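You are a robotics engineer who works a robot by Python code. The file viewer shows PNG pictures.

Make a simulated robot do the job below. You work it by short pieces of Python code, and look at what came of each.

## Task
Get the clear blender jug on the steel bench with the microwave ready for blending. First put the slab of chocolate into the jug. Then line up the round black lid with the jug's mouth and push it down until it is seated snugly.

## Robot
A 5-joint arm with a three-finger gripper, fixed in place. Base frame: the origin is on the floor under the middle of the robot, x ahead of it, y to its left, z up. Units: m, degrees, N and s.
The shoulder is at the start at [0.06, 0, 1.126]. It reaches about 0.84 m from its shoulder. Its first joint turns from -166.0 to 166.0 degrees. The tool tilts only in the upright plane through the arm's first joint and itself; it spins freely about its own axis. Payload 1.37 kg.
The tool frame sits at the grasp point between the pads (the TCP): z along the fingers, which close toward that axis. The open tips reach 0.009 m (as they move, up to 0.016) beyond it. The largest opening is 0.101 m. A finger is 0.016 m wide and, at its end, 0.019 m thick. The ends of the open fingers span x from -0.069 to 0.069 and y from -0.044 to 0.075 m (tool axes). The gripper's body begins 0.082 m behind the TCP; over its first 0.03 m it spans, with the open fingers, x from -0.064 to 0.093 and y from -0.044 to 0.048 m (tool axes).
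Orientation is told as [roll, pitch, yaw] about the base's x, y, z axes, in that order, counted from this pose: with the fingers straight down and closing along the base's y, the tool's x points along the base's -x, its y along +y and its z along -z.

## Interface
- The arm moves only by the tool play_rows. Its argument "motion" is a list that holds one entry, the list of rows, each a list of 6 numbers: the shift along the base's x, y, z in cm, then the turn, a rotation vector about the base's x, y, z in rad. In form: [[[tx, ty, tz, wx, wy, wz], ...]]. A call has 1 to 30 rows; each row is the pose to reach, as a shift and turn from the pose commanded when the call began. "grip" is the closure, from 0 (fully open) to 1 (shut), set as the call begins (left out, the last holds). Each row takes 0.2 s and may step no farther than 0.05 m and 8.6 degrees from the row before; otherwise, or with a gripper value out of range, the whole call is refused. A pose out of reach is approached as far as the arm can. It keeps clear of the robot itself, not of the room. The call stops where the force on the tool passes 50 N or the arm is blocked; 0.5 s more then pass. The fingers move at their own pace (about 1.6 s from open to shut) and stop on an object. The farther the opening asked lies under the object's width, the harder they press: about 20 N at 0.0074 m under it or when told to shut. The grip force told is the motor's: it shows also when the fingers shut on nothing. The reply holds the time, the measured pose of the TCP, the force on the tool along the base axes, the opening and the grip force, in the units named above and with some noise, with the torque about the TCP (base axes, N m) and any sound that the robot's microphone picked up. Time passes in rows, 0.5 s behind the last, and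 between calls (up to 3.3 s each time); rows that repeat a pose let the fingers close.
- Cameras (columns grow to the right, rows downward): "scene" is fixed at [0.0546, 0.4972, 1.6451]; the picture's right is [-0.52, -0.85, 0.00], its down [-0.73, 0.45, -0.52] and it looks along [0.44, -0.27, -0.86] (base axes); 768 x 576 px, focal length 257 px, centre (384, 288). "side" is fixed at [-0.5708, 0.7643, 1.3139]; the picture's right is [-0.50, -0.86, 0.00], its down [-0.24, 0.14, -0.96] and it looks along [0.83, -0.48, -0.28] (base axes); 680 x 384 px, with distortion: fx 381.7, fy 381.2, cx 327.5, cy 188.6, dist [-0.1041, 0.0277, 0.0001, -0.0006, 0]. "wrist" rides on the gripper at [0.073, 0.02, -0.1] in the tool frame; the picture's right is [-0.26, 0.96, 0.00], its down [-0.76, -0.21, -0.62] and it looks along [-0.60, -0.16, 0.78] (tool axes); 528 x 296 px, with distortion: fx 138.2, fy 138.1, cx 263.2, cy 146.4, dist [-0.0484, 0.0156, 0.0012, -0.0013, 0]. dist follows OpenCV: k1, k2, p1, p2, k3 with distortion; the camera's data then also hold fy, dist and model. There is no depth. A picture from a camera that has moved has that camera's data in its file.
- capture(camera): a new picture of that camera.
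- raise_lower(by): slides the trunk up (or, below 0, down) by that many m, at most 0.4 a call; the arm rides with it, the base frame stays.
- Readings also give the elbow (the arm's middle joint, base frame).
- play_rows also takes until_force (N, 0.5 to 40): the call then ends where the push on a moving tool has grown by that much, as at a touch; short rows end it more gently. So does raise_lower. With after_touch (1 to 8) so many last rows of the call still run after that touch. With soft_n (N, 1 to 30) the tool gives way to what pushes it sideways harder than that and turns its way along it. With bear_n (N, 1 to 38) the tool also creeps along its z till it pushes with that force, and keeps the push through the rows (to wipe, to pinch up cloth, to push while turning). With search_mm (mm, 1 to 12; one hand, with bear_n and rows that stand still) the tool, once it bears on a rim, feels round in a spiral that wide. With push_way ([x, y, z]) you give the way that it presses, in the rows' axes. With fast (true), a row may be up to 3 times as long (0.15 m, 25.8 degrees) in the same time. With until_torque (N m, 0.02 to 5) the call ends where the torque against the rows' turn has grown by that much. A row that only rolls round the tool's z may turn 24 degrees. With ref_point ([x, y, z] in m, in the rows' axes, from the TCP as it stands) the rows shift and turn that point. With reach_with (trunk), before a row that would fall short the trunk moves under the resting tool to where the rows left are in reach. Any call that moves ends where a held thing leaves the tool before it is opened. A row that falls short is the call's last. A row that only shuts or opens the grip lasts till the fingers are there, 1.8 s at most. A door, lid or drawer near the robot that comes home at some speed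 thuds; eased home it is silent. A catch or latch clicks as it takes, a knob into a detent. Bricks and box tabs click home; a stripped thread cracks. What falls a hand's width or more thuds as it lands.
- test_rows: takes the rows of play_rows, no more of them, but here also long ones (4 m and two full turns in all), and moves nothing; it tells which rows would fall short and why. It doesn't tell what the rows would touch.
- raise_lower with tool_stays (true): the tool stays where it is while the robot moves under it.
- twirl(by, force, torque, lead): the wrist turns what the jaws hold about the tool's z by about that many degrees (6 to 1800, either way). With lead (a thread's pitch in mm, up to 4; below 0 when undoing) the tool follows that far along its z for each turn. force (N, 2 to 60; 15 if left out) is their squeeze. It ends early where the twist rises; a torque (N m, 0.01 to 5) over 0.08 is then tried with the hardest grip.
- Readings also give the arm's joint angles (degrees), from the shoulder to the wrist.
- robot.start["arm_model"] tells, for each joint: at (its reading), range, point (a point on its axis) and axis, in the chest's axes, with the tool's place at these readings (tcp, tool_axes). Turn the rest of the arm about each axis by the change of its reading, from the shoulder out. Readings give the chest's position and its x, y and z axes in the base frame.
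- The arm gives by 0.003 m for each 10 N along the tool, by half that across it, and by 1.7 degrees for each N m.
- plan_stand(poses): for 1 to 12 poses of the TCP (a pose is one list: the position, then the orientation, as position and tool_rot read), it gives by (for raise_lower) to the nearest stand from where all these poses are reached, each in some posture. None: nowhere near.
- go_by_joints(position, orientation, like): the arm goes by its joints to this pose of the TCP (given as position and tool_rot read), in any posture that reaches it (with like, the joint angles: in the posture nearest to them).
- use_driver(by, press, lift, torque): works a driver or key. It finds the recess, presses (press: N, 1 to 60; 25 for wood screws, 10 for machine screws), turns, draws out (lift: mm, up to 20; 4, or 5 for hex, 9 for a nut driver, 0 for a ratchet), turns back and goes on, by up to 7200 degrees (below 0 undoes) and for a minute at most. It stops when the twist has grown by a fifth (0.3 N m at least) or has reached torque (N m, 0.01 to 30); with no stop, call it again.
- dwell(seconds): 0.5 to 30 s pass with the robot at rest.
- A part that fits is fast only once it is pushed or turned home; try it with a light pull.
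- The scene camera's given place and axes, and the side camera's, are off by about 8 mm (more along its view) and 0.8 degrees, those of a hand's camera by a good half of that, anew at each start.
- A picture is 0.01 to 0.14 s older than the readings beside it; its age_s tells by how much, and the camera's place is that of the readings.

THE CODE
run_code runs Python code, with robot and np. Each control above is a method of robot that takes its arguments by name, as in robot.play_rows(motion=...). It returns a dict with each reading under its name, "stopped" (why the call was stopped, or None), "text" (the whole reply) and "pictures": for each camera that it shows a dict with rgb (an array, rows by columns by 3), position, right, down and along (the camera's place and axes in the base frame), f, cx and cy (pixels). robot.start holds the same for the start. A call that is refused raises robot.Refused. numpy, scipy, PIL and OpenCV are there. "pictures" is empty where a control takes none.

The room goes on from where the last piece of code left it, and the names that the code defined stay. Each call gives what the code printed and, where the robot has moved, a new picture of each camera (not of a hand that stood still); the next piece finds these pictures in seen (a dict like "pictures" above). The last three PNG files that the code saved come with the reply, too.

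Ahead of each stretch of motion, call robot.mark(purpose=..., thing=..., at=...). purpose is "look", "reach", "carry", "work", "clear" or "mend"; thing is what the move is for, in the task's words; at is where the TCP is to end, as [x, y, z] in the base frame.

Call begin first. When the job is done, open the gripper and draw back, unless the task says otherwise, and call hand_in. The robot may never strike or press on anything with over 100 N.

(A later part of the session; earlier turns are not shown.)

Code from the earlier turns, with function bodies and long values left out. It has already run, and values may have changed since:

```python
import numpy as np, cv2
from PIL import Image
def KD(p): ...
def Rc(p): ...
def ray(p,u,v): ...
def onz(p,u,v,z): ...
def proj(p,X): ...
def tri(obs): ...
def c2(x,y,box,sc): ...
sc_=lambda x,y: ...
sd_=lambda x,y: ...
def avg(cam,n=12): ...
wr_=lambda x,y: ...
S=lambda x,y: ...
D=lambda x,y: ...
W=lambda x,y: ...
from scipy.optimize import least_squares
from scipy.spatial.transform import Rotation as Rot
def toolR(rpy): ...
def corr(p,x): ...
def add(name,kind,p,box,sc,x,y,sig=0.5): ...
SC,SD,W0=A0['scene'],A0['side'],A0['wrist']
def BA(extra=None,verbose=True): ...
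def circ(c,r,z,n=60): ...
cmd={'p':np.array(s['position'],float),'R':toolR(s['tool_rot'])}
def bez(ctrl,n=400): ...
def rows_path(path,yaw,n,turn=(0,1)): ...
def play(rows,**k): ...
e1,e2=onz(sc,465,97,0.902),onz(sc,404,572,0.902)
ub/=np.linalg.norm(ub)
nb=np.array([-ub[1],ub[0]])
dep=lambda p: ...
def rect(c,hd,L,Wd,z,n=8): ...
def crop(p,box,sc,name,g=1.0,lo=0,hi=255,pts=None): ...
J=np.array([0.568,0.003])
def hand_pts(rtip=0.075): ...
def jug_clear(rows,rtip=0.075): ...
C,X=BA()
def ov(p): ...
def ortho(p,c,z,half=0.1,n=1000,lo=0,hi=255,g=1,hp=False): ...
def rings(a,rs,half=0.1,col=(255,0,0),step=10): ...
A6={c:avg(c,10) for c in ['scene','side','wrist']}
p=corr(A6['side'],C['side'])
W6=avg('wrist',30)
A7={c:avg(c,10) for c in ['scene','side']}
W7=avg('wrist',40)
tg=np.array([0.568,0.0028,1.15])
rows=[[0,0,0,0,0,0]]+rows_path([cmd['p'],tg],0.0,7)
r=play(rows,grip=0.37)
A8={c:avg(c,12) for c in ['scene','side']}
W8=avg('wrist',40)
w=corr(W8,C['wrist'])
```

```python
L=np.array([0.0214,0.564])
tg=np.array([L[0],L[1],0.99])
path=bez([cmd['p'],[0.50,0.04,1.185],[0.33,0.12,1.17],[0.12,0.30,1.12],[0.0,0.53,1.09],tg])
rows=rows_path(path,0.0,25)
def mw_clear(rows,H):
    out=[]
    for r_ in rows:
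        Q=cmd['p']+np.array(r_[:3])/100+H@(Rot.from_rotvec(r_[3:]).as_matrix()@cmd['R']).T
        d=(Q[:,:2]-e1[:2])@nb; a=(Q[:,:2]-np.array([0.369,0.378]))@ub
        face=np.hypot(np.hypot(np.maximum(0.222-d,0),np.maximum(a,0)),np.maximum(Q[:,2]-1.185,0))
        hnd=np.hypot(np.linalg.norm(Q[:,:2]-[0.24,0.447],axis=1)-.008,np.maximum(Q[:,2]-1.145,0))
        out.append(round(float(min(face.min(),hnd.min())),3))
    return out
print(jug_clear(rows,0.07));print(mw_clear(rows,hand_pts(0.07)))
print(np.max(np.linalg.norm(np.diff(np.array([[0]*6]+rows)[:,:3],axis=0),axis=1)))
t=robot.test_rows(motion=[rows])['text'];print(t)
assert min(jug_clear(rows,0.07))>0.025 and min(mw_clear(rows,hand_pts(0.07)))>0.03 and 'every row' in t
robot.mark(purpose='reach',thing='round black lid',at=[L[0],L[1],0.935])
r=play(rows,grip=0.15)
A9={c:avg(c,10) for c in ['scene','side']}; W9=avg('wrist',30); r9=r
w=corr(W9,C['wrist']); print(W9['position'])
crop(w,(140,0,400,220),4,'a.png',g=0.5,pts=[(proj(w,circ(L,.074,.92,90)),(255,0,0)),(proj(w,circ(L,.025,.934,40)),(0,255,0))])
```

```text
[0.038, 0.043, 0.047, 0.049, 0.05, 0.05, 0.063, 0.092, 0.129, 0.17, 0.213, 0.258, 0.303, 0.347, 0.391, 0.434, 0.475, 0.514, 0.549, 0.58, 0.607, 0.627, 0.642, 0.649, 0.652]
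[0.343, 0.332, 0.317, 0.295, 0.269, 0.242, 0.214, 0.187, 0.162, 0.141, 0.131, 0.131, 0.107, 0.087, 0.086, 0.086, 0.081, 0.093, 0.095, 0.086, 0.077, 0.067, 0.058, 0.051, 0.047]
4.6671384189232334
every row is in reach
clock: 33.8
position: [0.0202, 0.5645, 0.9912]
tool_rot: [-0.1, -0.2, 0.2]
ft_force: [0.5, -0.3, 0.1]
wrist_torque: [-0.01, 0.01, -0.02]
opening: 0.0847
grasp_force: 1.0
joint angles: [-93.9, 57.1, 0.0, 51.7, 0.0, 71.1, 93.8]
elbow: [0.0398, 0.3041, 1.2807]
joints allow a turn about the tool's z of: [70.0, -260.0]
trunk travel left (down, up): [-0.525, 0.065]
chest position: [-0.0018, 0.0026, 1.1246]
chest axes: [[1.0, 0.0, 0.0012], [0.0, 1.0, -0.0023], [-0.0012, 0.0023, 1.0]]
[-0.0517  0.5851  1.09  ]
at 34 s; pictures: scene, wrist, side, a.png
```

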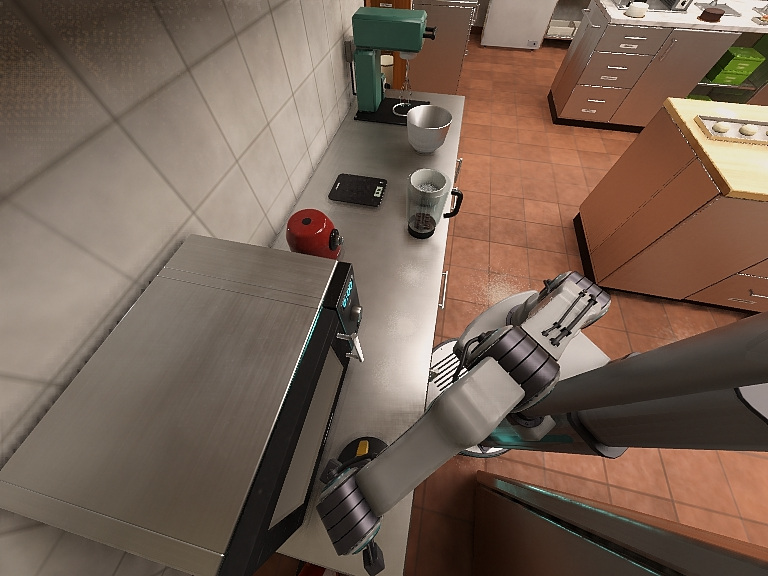

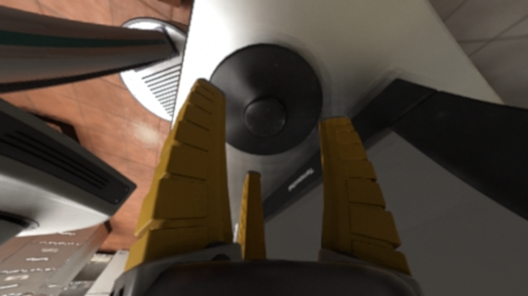

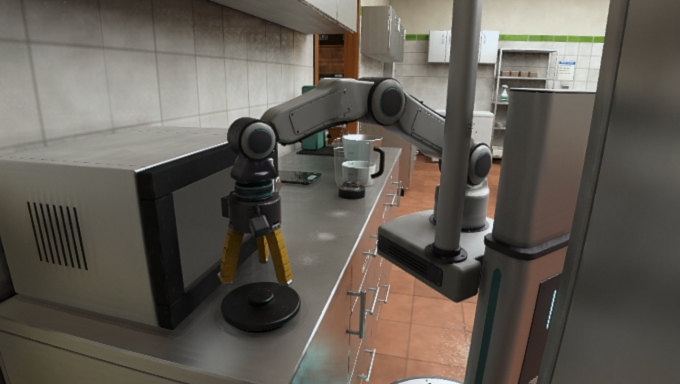

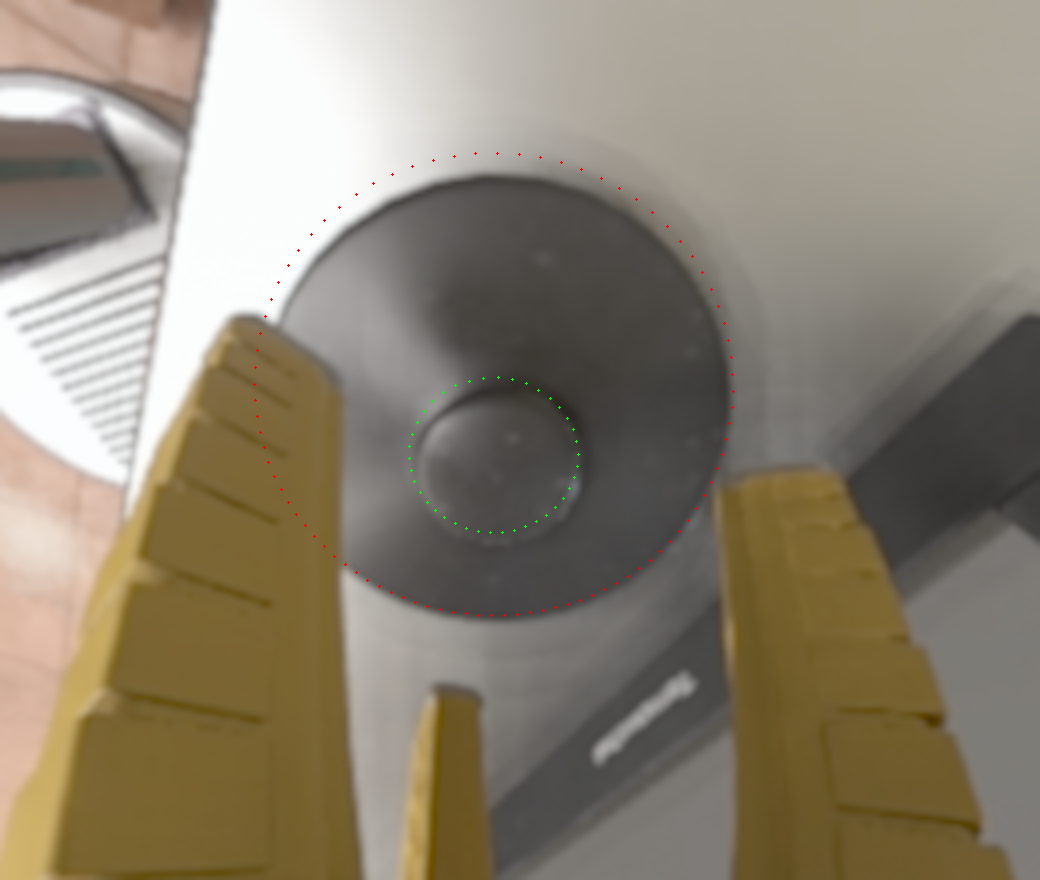

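```python
add('knob','wrist',W9,(140,0),4,501,469,0.8)
add('logo','wrist',W9,(140,0),4,643,718,1.0);add('logo','side',SD,(120,120),5,530,743,0.6)
add('disp','wrist',W8,(150,30),4,578,505,0.7);add('btn','wrist',W8,(150,30),4,541,548,0.7)
add('jb','wrist',W8,(150,30),4,458,193,0.8)
def extra(c,X): return [(X[n][2]-0.900)/0.001 for n in ('cnr','c2nl','c2nr')]
C,X=BA(extra)
sc,sd=corr(SC,C['scene']),corr(SD,C['side']); w=corr(W9,C['wrist'])
from scipy.ndimage import map_coordinates
def edge_fit(p,c,r0,z,angs,span=0.008,sign=1):
    g=np.asarray(p['rgb'],float).mean(2); pts=[]
    for a in np.radians(angs):
        rr=np.linspace(r0-span,r0+span,161)
        uv=proj(p,np.c_[c[0]+rr*np.cos(a),c[1]+rr*np.sin(a),np.full(len(rr),z)])
        v=map_coordinates(g,[uv[:,1],uv[:,0]],order=3); d=sign*np.gradient(cv2.GaussianBlur(v[None],(0,0),4)[0])
        i=np.argmax(d[8:-8])+8; pts.append([c[0]+rr[i]*np.cos(a),c[1]+rr[i]*np.sin(a)])
    pts=np.array(pts)
    o=least_squares(lambda x:np.linalg.norm(pts-x[:2],axis=1)-x[2],[*c[:2],r0],loss='soft_l1',f_scale=0.0005)
    return o.x,np.std(o.fun),pts
L=X['knob'][:2]
for z in (0.914,0.918,0.922):
    print(z,'wrist',edge_fit(w,L,.071,z,list(range(110,225,4))+list(range(-35,45,4)))[:2],'scene',edge_fit(sc,L,.071,z,range(0,360,6))[:2],'side far',edge_fit(sd,L,.071,z,range(-115,55,5),span=.012)[:2])
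crop(sd,(210,265,315,345),10,'a.png',g=0.5,hi=130,pts=[(proj(sd,circ(L,.071,.920,90)),(255,0,0)),(proj(sd,circ(L,.0235,X['knob'][2],40)),(0,255,0)),(proj(sd,circ(L,.063,.9,40)),(255,255,0))])
crop(A9['side'],(200,200,320,345),7,'b.png',g=0.5,hi=160)
```

```text
scene [ 1.947   3.8262 14.4054] [ 0.7131 -0.3776 -0.8867]
side [-2.9437 -0.9878  0.0936] [ 0.0035 -0.0099  0.224 ]
wrist [-0.5596 -3.3404  7.3969] [ 0.6706  0.2119 -0.0415]
[0.0704 0.0055] cost 30.488124826222442
btn [0.8554 0.0009 0.9191] [4.0564 1.9456 2.5951] [[-0.0, -0.0], [0.5, 0.3], [0.1, 0.1], [0.3, 0.8], [-0.1, 0.1]]
c2nl [0.5773 0.1828 0.9006] [0.9927 0.9895 0.9072] [[-0.3, -1.8], [-0.4, -0.3], [-0.3, -0.0], [0.1, -0.1], [-0.3, -0.4]]
c2nr [0.5495 0.1347 0.8998] [0.8307 0.8726 0.8859] [[0.2, -0.1], [-0.2, 0.2], [0.3, -0.1]]
choc [0.5166 0.1529 0.9082] [1.6315 1.1988 2.0427] [[-0.0, -0.3], [0.5, 0.4], [0.2, 0.7], [1.0, 0.0]]
cnr [0.4695 0.1512 0.9002] [1.0757 0.9838 0.8841] [[-0.0, 0.0], [-0.1, 0.2], [-0.0, 0.2], [0.0, 0.1]]
disp [0.8155 0.0391 0.9165] [3.1692 1.4809 2.0222] [[0.0, -0.2], [-0.1, 0.3], [-0.1, -0.1], [0.2, -0.1], [-0.2, 0.3], [0.1, -0.0]]
hb [ 0.5169 -0.0483  0.9759] [2.8556 2.5404 2.5659] [[0.0, 0.1], [-0.3, -0.1], [-1.1, -0.2]]
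ht [ 0.5152 -0.0536  1.0775] [2.4595 2.0605 2.158 ] [[-0.1, -0.2], [0.0, 0.1], [-0.1, -0.6]]
jb [0.5636 0.0057 0.9303] [1.8733 1.5039 2.3345] [[0.1, 0.7], [0.0, -0.4], [0.6, -0.4], [-0.3, 0.8]]
knob [0.0221 0.5655 0.9353] [1.5512 1.1648 2.5025] [[0.0, -0.1], [-0.2, -0.1], [-0.3, -0.2]]
logo [0.1448 0.5941 0.94  ] [7.1945 1.5969 4.6679] [[0.1, 0.1], [0.1, 0.1]]
mwb [0.3673 0.3805 0.9134] [2.5886 2.4831 2.848 ] [[-0.3, -0.3], [-0.4, -0.3]]
mwt [0.3704 0.3782 1.1816] [2.6495 1.7471 2.0654] [[-0.4, 0.0], [0.5, 0.0]]
red [0.6796 0.3835 1.0481] [2.8865 1.7965 2.6761] [[0.0, 0.1], [0.0, 0.1]]
tub [ 0.6936 -0.1145  0.9807] [3.6486 2.5681 2.7836] [[0.0, 0.5], [-0.2, -0.3], [-0.2, 0.3]]
tips [ 0.579   0.6901 -0.1147 -0.403  -0.3942 -0.101   0.1324 -0.6718 -0.0291
  0.1567  0.3391  0.3114 -0.1769  0.5727 -0.0448  0.1793  0.3932  0.304
  0.5519  0.1331 -0.6313 -0.201   0.651  -1.2731 -0.6814 -0.2583 -0.0623
 -0.7114 -0.196   0.6827]
0.914 wrist (array([0.0261, 0.5637, 0.0743]), np.float64(0.00031764220126554934)) scene (array([0.0223, 0.5657, 0.0744]), np.float64(0.0002639504137401565)) side far (array([0.0294, 0.5634, 0.075 ]), np.float64(0.0010859345105784278))
0.918 wrist (array([0.025 , 0.5635, 0.0733]), np.float64(0.00024948852468090763)) scene (array([0.0225, 0.5653, 0.074 ]), np.float64(0.0005724229397229271)) side far (array([0.0279, 0.5637, 0.0728]), np.float64(0.0006178930194189235))
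0.922 wrist (array([0.0232, 0.564 , 0.0715]), np.float64(0.0002176691899515029)) scene (array([0.0227, 0.565 , 0.0736]), np.float64(0.0005803152262538148)) side far (array([0.022 , 0.5658, 0.072 ]), np.float64(0.0004907901958875901))
at 34 s; pictures: a.png, b.png
```

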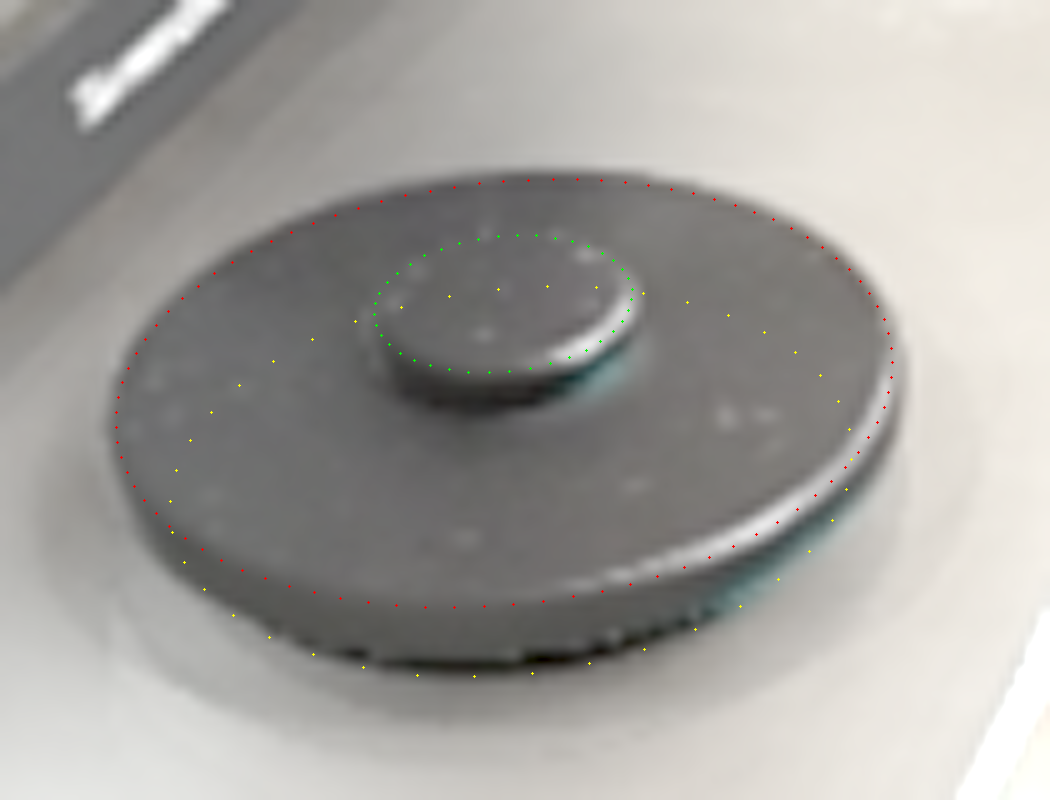

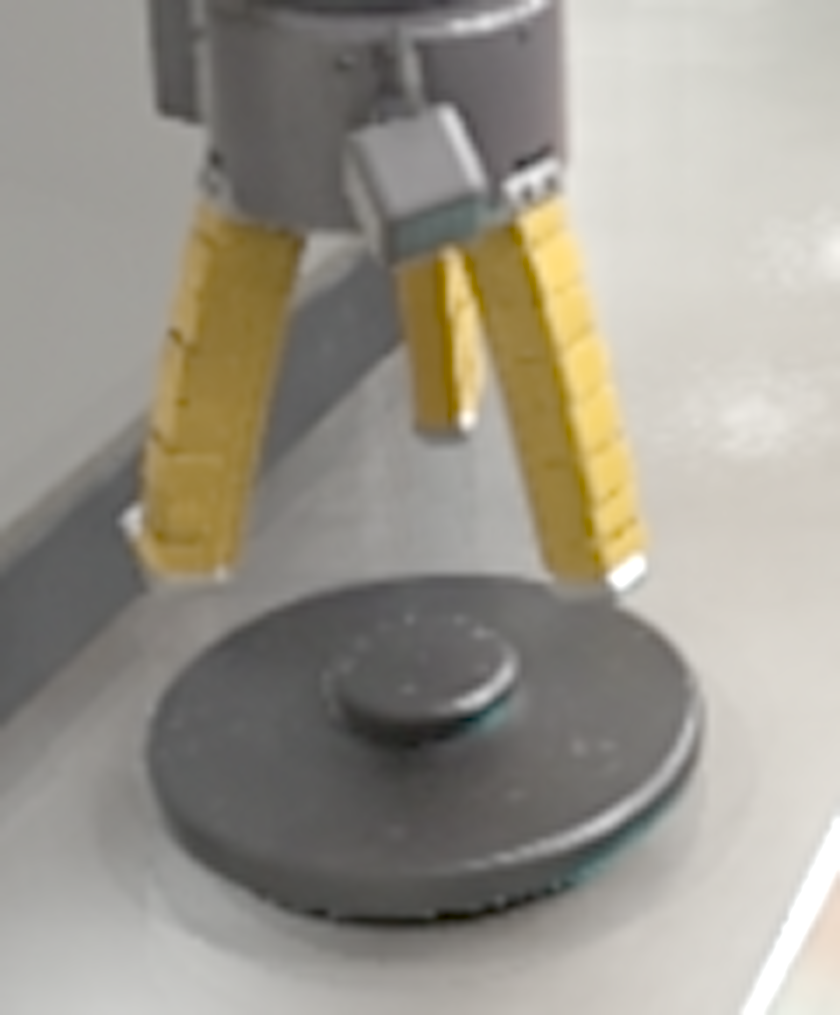

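```python
L=np.array([0.0228,0.5647])
robot.mark(purpose='reach',thing='round black lid',at=[L[0],L[1],0.939])
tg=np.array([L[0]+0.0003,L[1],0.943])
rows=rows_path(bez([cmd['p'],[tg[0],tg[1],0.975],tg]),0.0,7)
last=rows[-1]
rows+=[[last[0],last[1],last[2]-0.15*i,*last[3:]] for i in range(1,11)]
last=rows[-1]
rows+=[[last[0],last[1],last[2]+0.15,*last[3:]]]
r=play(rows,grip=0.33,until_force=2.5,after_touch=1)
A10={c:avg(c,6) for c in ['side']}; W10=avg('wrist',20); r10=r
w=corr(W10,C['wrist']); print(W10['position'])
crop(w,(140,0,400,220),4,'a.png',g=0.5,pts=[(proj(w,circ(L,.072,.922,90)),(255,0,0)),(proj(w,circ(L,.024,.935,40)),(0,255,0))])
crop(A10['side'],(200,200,320,345),7,'b.png',g=0.5,hi=160)
```

```text
clock: 37.8
position: [0.0223, 0.5656, 0.9417]
tool_rot: [-0.1, -0.2, 0.1]
ft_force: [-0.2, -0.1, 0.7]
wrist_torque: [0.01, 0.0, -0.02]
opening: 0.067
grasp_force: 1.7
joint angles: [-93.8, 60.8, 0.0, 54.7, 0.0, 64.4, 93.6]
elbow: [0.043, 0.3112, 1.2601]
joints allow a turn about the tool's z of: [70.0, -260.0]
a touch in row 12; it went on from row 18
trunk travel left (down, up): [-0.525, 0.065]
chest position: [-0.0018, 0.0026, 1.1246]
chest axes: [[1.0, 0.0, 0.0012], [0.0, 1.0, -0.0023], [-0.0012, 0.0023, 1.0]]
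[-0.051   0.5855  1.0403]
at 38 s; pictures: scene, wrist, side, a.png, b.png
```

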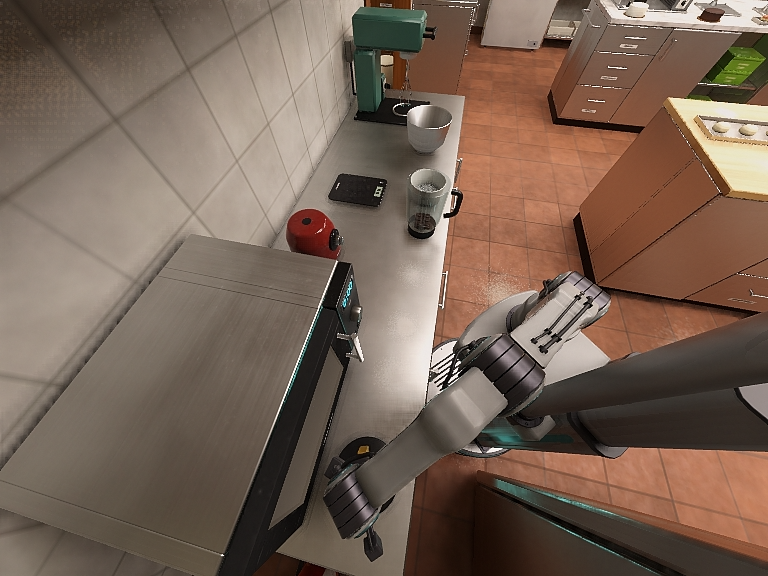

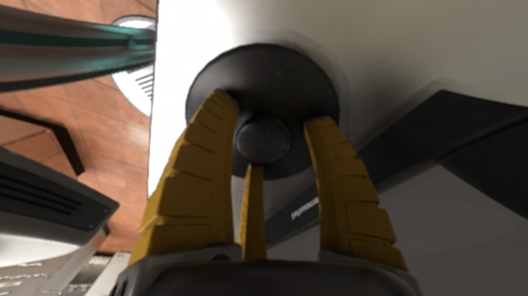

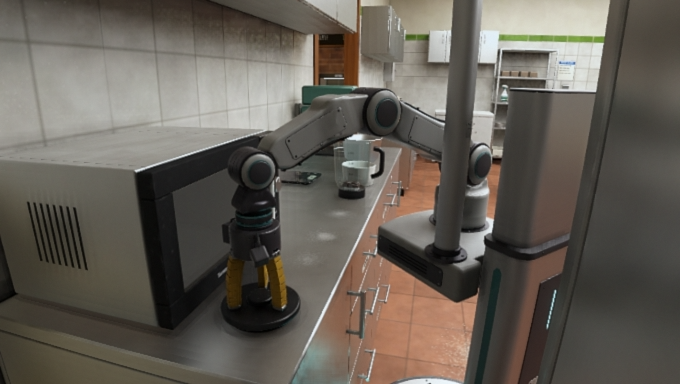

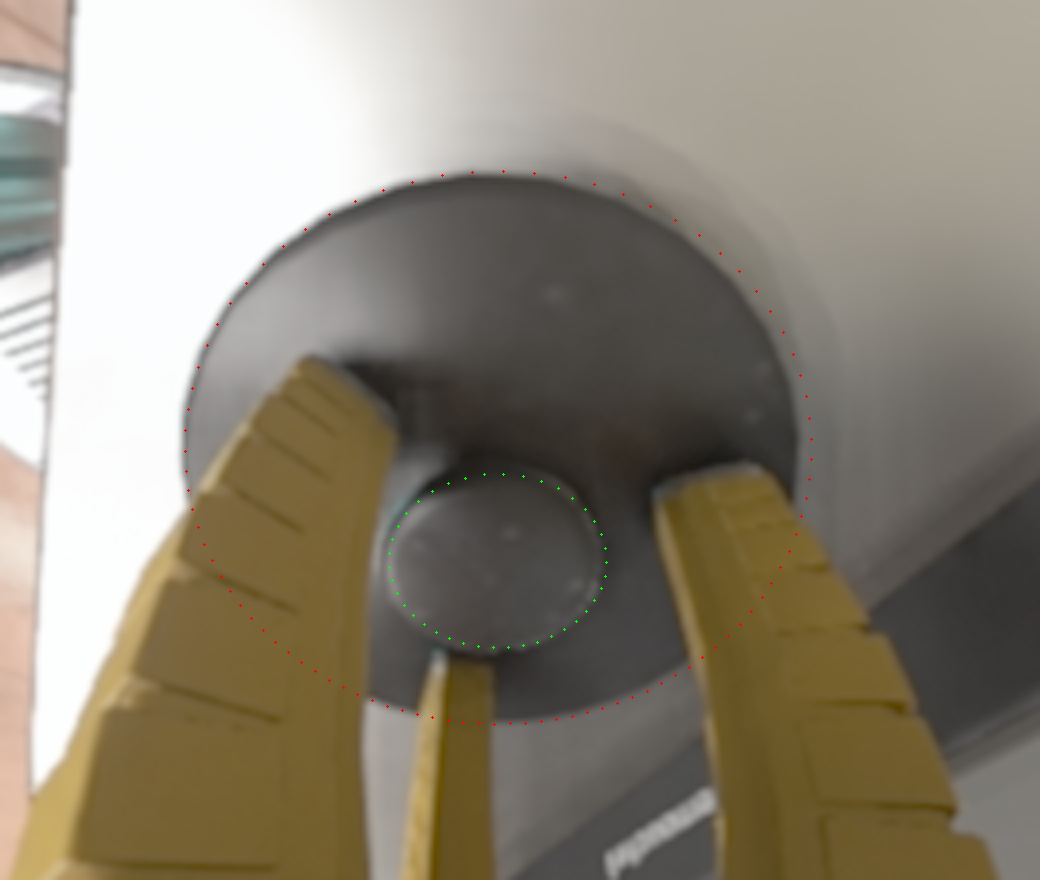

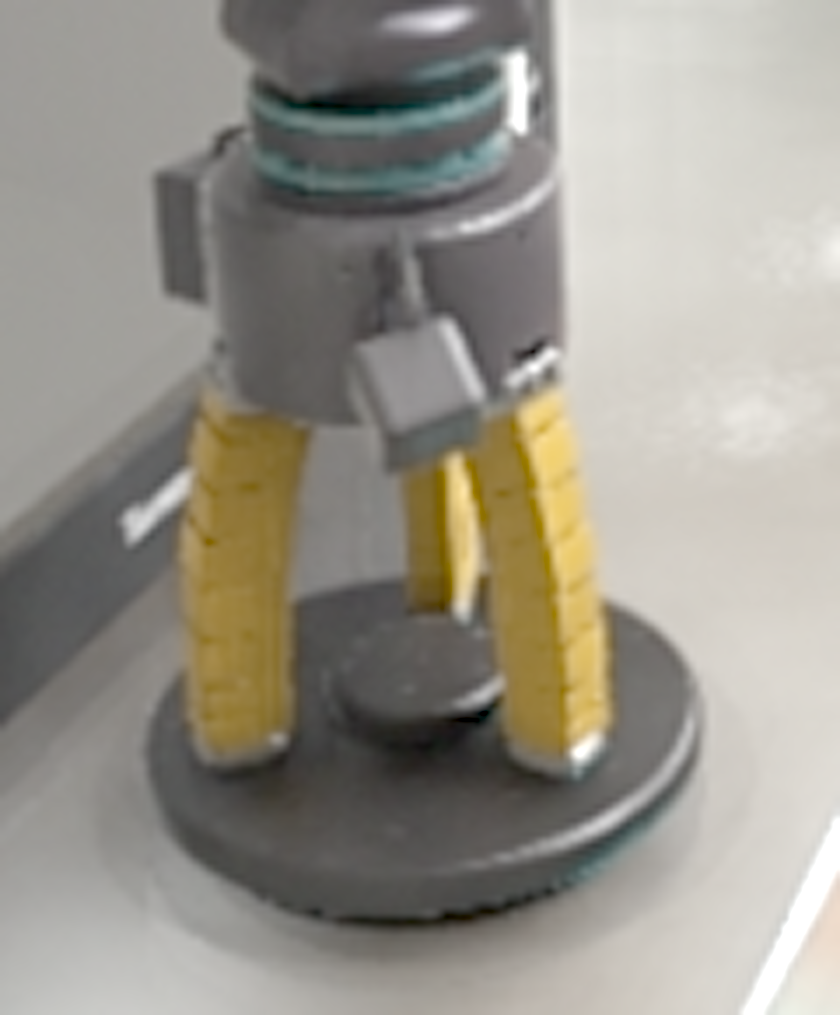

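```python
cmd['p']=np.array([0.0225,0.5651,0.9403])
r=play([[0,0,0,0,0,0]]*4,grip=0.68)
A11={c:avg(c,6) for c in ['side']}; W11=avg('wrist',20); r11=r
w=corr(W11,C['wrist']); print(W11['position'],W11['along'])
crop(w,(140,0,400,220),4,'a.png',g=0.5,pts=[(proj(w,circ(L,.072,.922,90)),(255,0,0)),(proj(w,circ(L,.024,.935,40)),(0,255,0))])
crop(A11['side'],(200,200,320,345),7,'b.png',g=0.5,hi=160)
```

```text
clock: 43.6
position: [0.0219, 0.5656, 0.9417]
tool_rot: [-0.3, -0.1, 0.2]
ft_force: [-0.3, -0.8, 1.8]
mean force: [0.35, -0.29, 2.13]
wrist_torque: [-0.05, 0.0, 0.05]
opening: 0.0464
grasp_force: 21.1
joint angles: [-93.7, 61.0, 0.0, 54.3, 0.0, 64.9, 93.5]
elbow: [0.0385, 0.3146, 1.2594]
joints allow a turn about the tool's z of: [70.0, -260.0]
trunk travel left (down, up): [-0.525, 0.065]
chest position: [-0.0017, 0.0024, 1.1246]
chest axes: [[1.0, 0.0, 0.0012], [0.0, 1.0, -0.0021], [-0.0012, 0.0021, 1.0]]
[-0.0513  0.5858  1.0407] [ 0.6003 -0.1661 -0.7824]
at 46 s; pictures: scene, wrist, side, a.png, b.png
```

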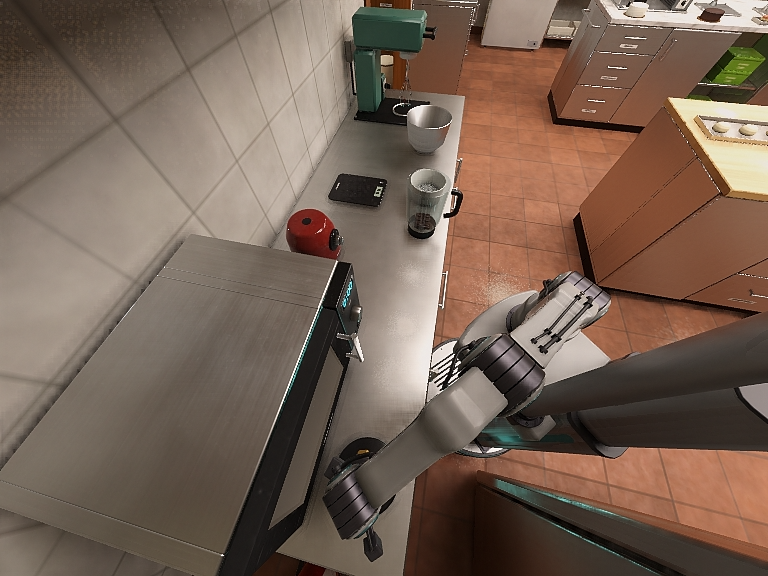

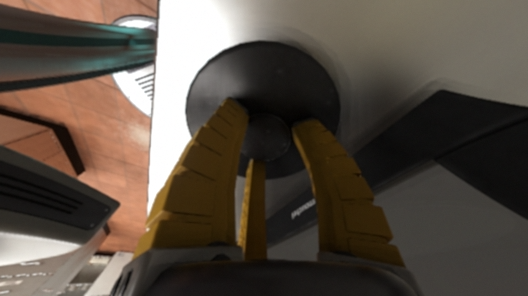

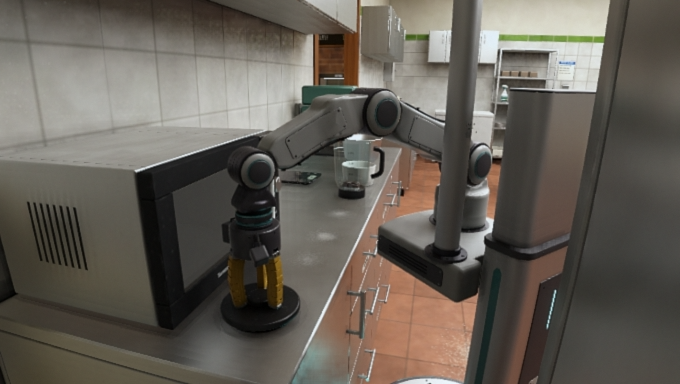

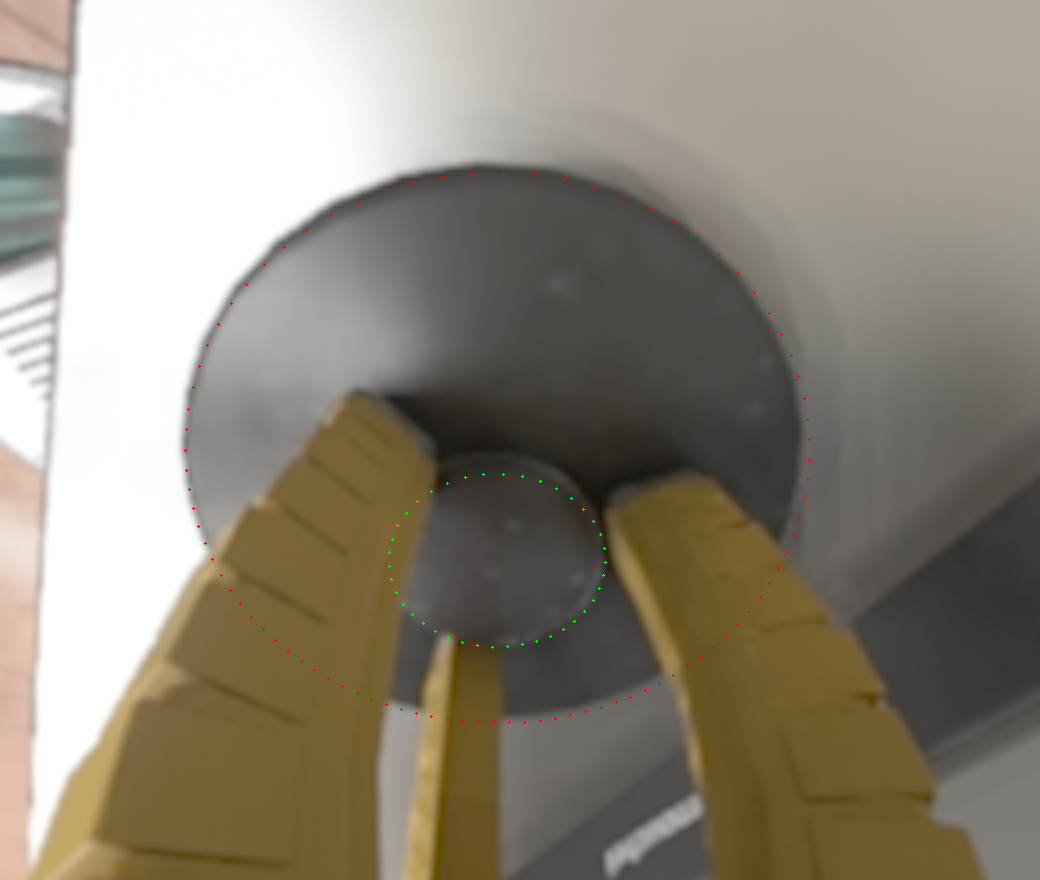

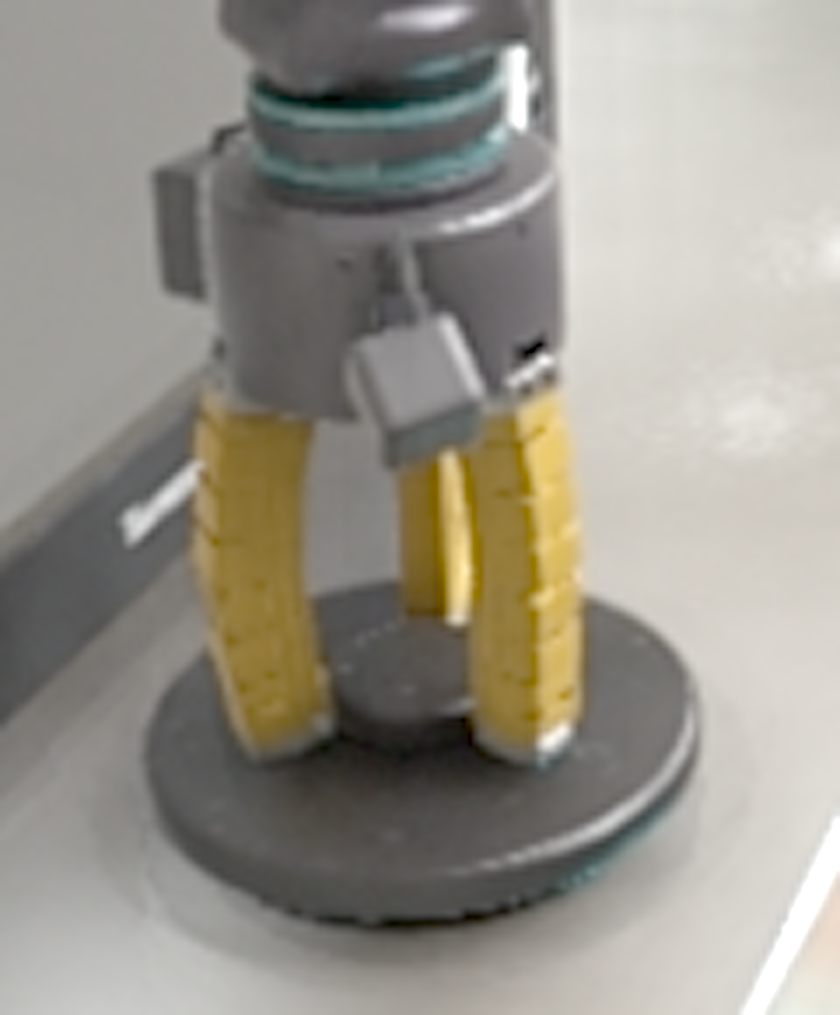

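```python
J=np.array([0.5675,0.0035])
_hp=hand_pts
def hand_pts(rtip=0.075,lid=True):
    H=_hp(rtip)
    return np.r_[H,circ([0,0],.073,.018,36),circ([0,0],.073,.029,36),circ([0,0],.064,.042,36)] if lid else H
tg=np.array([J[0],J[1],1.172])
path=bez([cmd['p'],[0.018,0.56,1.09],[0.06,0.36,1.15],[0.28,0.12,1.20],[0.53,0.02,1.215],tg])
rows=rows_path(path,0.0,28)
print(jug_clear(rows,0.05));print(mw_clear(rows,hand_pts(0.05)))
print(np.max(np.linalg.norm(np.diff(np.array([[0]*6]+rows)[:,:3],axis=0),axis=1)))
t=robot.test_rows(motion=[rows])['text'];print(t)
assert min(jug_clear(rows,0.05))>0.018 and min(mw_clear(rows,hand_pts(0.05)))>0.03 and 'every row' in t
robot.mark(purpose='carry',thing='round black lid',at=[J[0],J[1],1.15])
r=play(rows)
A12={c:avg(c,12) for c in ['scene','side']}; W12=avg('wrist',30); r12=r
w=corr(W12,C['wrist']); print(W12['position'],W12['along'])
crop(w,(140,0,400,220),4,'a.png',g=0.7,pts=ov(w))
p=corr(A12['side'],C['side']);crop(p,(310,85,400,205),9,'b.png',g=0.7,pts=ov(p))
p=corr(A12['scene'],C['scene']);crop(p,(390,135,480,245),10,'c.png',g=0.7,pts=ov(p))
```

```text
[0.655, 0.652, 0.642, 0.631, 0.615, 0.593, 0.566, 0.535, 0.501, 0.464, 0.425, 0.384, 0.343, 0.301, 0.259, 0.218, 0.177, 0.139, 0.104, 0.073, 0.048, 0.042, 0.041, 0.039, 0.036, 0.032, 0.026, 0.02]
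[0.034, 0.036, 0.04, 0.045, 0.053, 0.062, 0.072, 0.082, 0.078, 0.067, 0.063, 0.069, 0.085, 0.108, 0.119, 0.125, 0.139, 0.158, 0.18, 0.205, 0.23, 0.254, 0.277, 0.298, 0.317, 0.331, 0.343, 0.349]
4.4264779271349965
every row is in reach
clock: 54.4
position: [0.5661, 0.0049, 1.1729]
tool_rot: [0.0, -0.1, 0.2]
ft_force: [-0.5, 0.0, -0.6]
wrist_torque: [0.01, 0.0, 0.01]
opening: 0.0437
grasp_force: 21.6
joint angles: [-0.4, 40.2, 0.0, 47.2, 0.0, 92.5, 0.2]
elbow: [0.3064, 0.0023, 1.3617]
joints allow a turn about the tool's z of: [170.0, -170.0]
trunk travel left (down, up): [-0.525, 0.065]
chest position: [0.0001, 0.0003, 1.1248]
chest axes: [[1.0, 0.0, -0.0003], [0.0, 1.0, -0.0007], [0.0003, 0.0007, 1.0]]
[0.4944 0.0244 1.2722] [ 0.5991 -0.163  -0.7839]
at 54 s; pictures: scene, wrist, side, a.png, b.png, c.png
```

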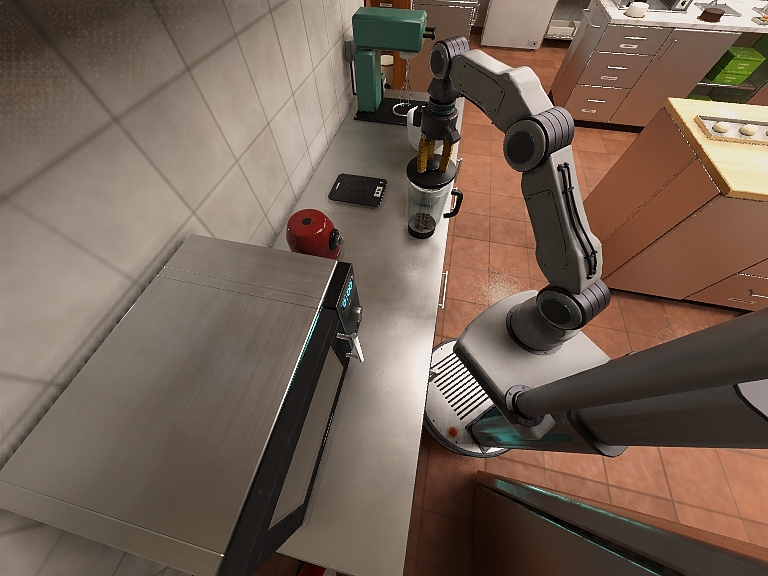

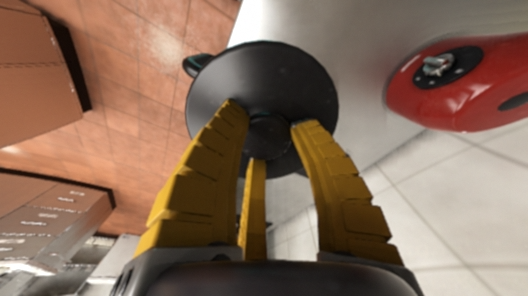

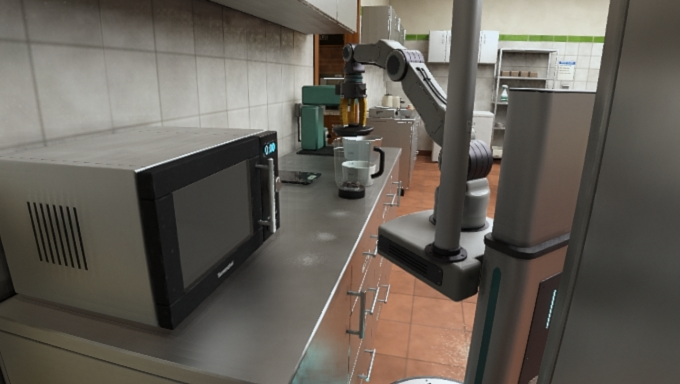

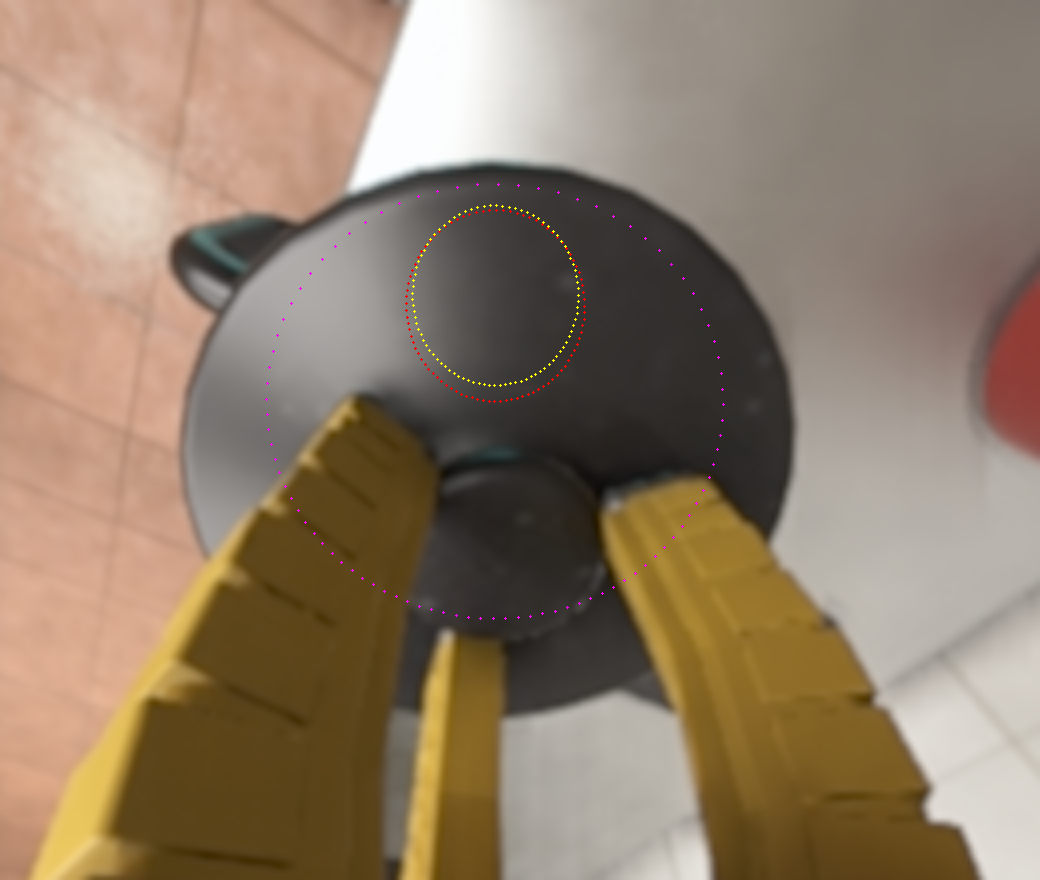

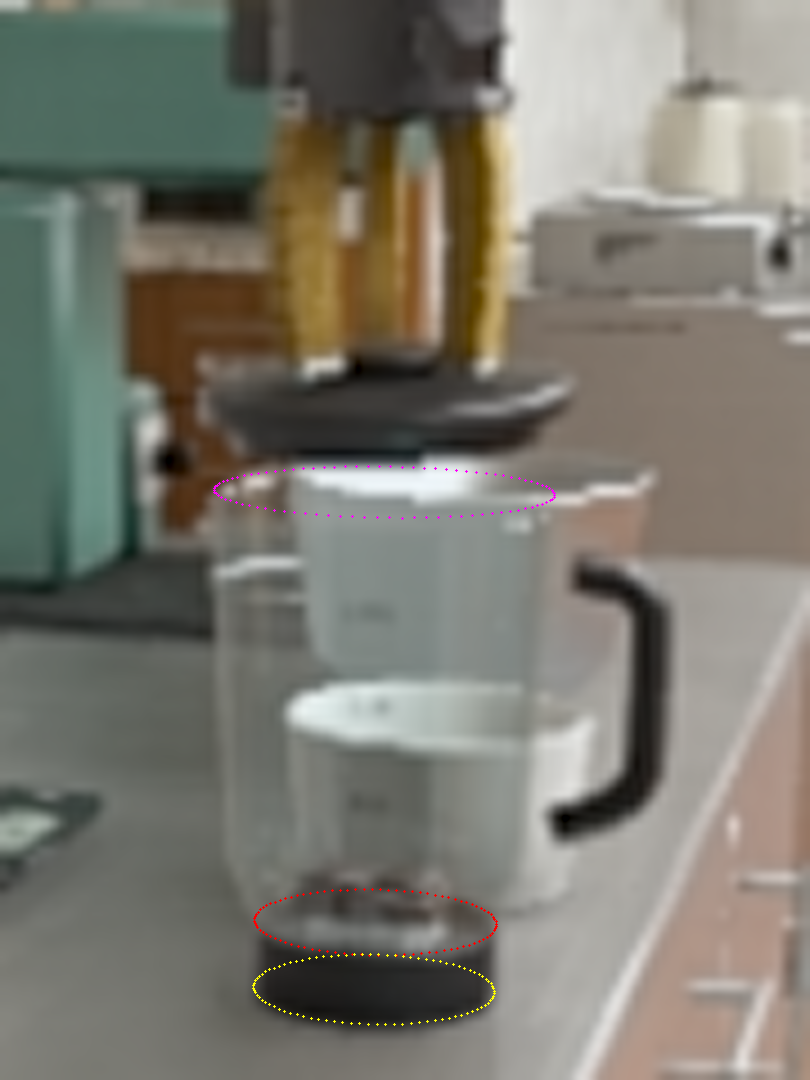

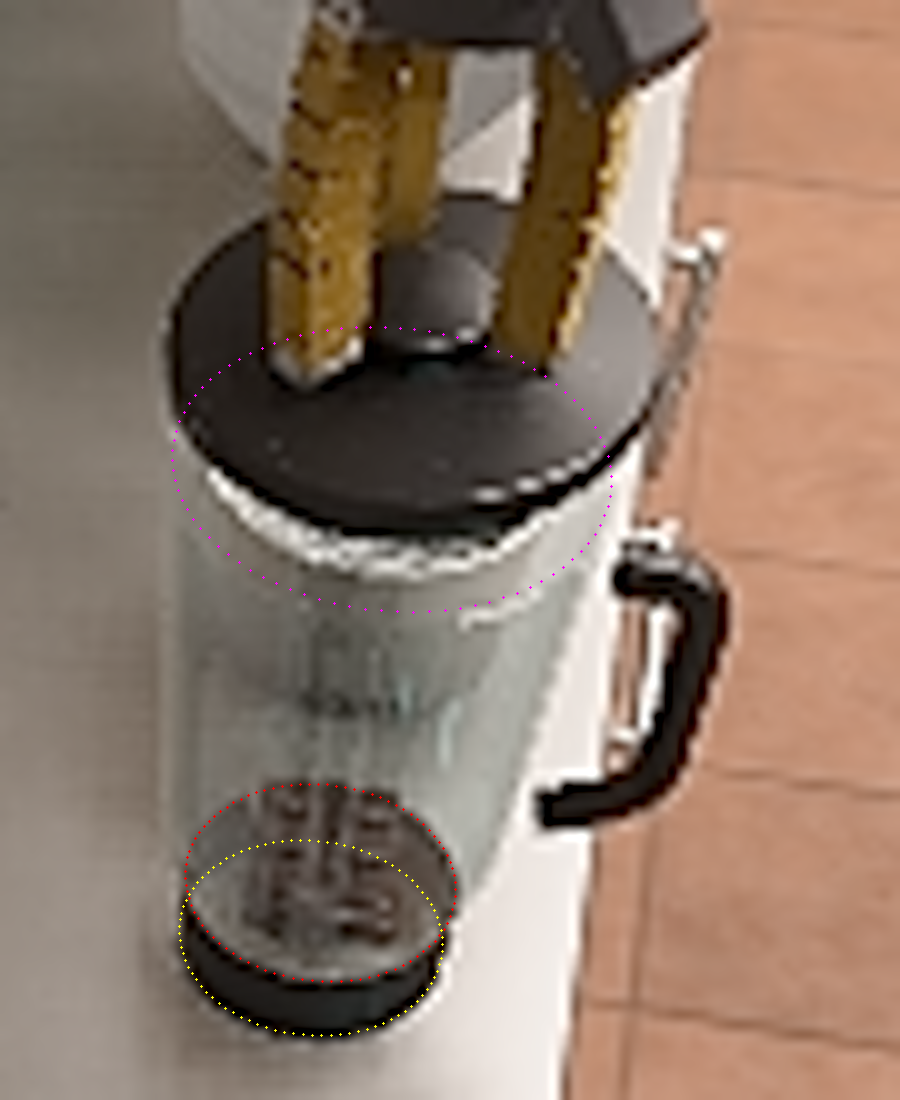

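```python
def sil(p,c,r0,z,angs,span=0.008,sign=1):
    g=np.asarray(p['rgb'],float).mean(2); out=[]
    for a in np.radians(angs):
        rr=np.linspace(r0-span,r0+span,161)
        uv=proj(p,np.c_[c[0]+rr*np.cos(a),c[1]+rr*np.sin(a),np.full(len(rr),z)])
        v=map_coordinates(g,[uv[:,1],uv[:,0]],order=3); d=sign*np.gradient(cv2.GaussianBlur(v[None],(0,0),4)[0])
        out.append(uv[np.argmax(d[8:-8])+8])
    return np.array(out)
def lidfit(views,x0,R=0.0715,fixR=True):
    rays=[[ray(p,*uv) for uv in U] for p,U in views]
    def res(x):
        n=np.array([x[3],x[4],1.]);n/=np.linalg.norm(n);r_=[]
        for rs in rays:
            for o,d in rs:
                q=o+d*((x[:3]-o)@n)/(d@n); r_.append(np.linalg.norm(q-x[:3])-R)
        return np.array(r_)*1000
    o=least_squares(res,x0,loss='soft_l1',f_scale=0.4,x_scale=[.001,.001,.001,.02,.02])
    sd_=np.sqrt(np.diag(np.linalg.inv(o.jac.T@o.jac)))*max(np.std(o.fun),.2)
    return o.x[:3],np.degrees(o.x[3:]),np.std(o.fun),np.degrees(sd_[3:])
def tcp_of(W): 
    R=Rc(W); Rt=np.array([[-0.2634,0.9647,0],[-0.7558,-0.2059,-0.6216],[-0.5995,-0.1643,0.7833]]); T=R.T@Rt
    return np.array(W['position'])-T@[0.073,0.02,-0.1],T
angs=list(range(100,255,3))+list(range(-22,-12,2))+list(range(2,20,2))
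for nm,Wx,c in [('open',W10,[*L,.921]),('grasp',W11,[*L,.921]),('hover',W12,[*J,1.153])]:
    w=corr(Wx,C['wrist']); U=sil(w,c,.072,c[2],angs); f=lidfit([(w,U)],[*c,0,0]); tp,T=tcp_of(Wx)
    print(nm,f,'tcp',tp,'rel',f[0]-tp,'toolz',np.degrees(-T[:2,2]))
crop(w,(140,0,400,220),4,'a.png',g=0.7,pts=[(U,(0,255,0))])
ps=corr(A12['scene'],C['scene']); Us=sil(ps,J,.072,1.152,list(range(-110,-55,5))+list(range(10,130,5)),span=.012)
crop(ps,(390,135,480,215),12,'b.png',g=0.7,pts=[(Us,(0,255,0)),(proj(ps,circ(f[0],.0715,f[0][2],60)),(255,0,0))])
pd=corr(A12['side'],C['side'])
crop(pd,(322,110,386,160),16,'c.png',g=0.7,pts=[(proj(pd,circ(f[0],.0715,f[0][2],60)),(255,0,0)),(proj(pd,circ(f[0],.06,f[0][2]-.022,60)),(255,255,0)),(proj(pd,circ(J,.068,1.108,60)),(255,0,255))])
```

```text
open (array([0.0222, 0.5633, 0.9213]), array([-0.6398,  1.469 ]), np.float64(1.0461252891867425), array([0.6356, 1.2934])) tcp [0.0219 0.5652 0.9403] rel [ 0.0003 -0.0019 -0.019 ] toolz [0.0372 0.201 ]
grasp (array([0.0209, 0.564 , 0.9211]), array([-0.4208,  0.1853]), np.float64(1.0108438575727072), array([0.6133, 1.1444])) tcp [0.0218 0.5655 0.9408] rel [-0.0009 -0.0015 -0.0197] toolz [-0.008   0.3037]
hover (array([0.5662, 0.0033, 1.1519]), array([0.1408, 1.9488]), np.float64(1.8022507520153705), array([1.1604, 2.7111])) tcp [0.5673 0.0045 1.1721] rel [-0.0011 -0.0012 -0.0202] toolz [ 0.0513 -0.0158]
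at 54 s; pictures: a.png, b.png, c.png
```

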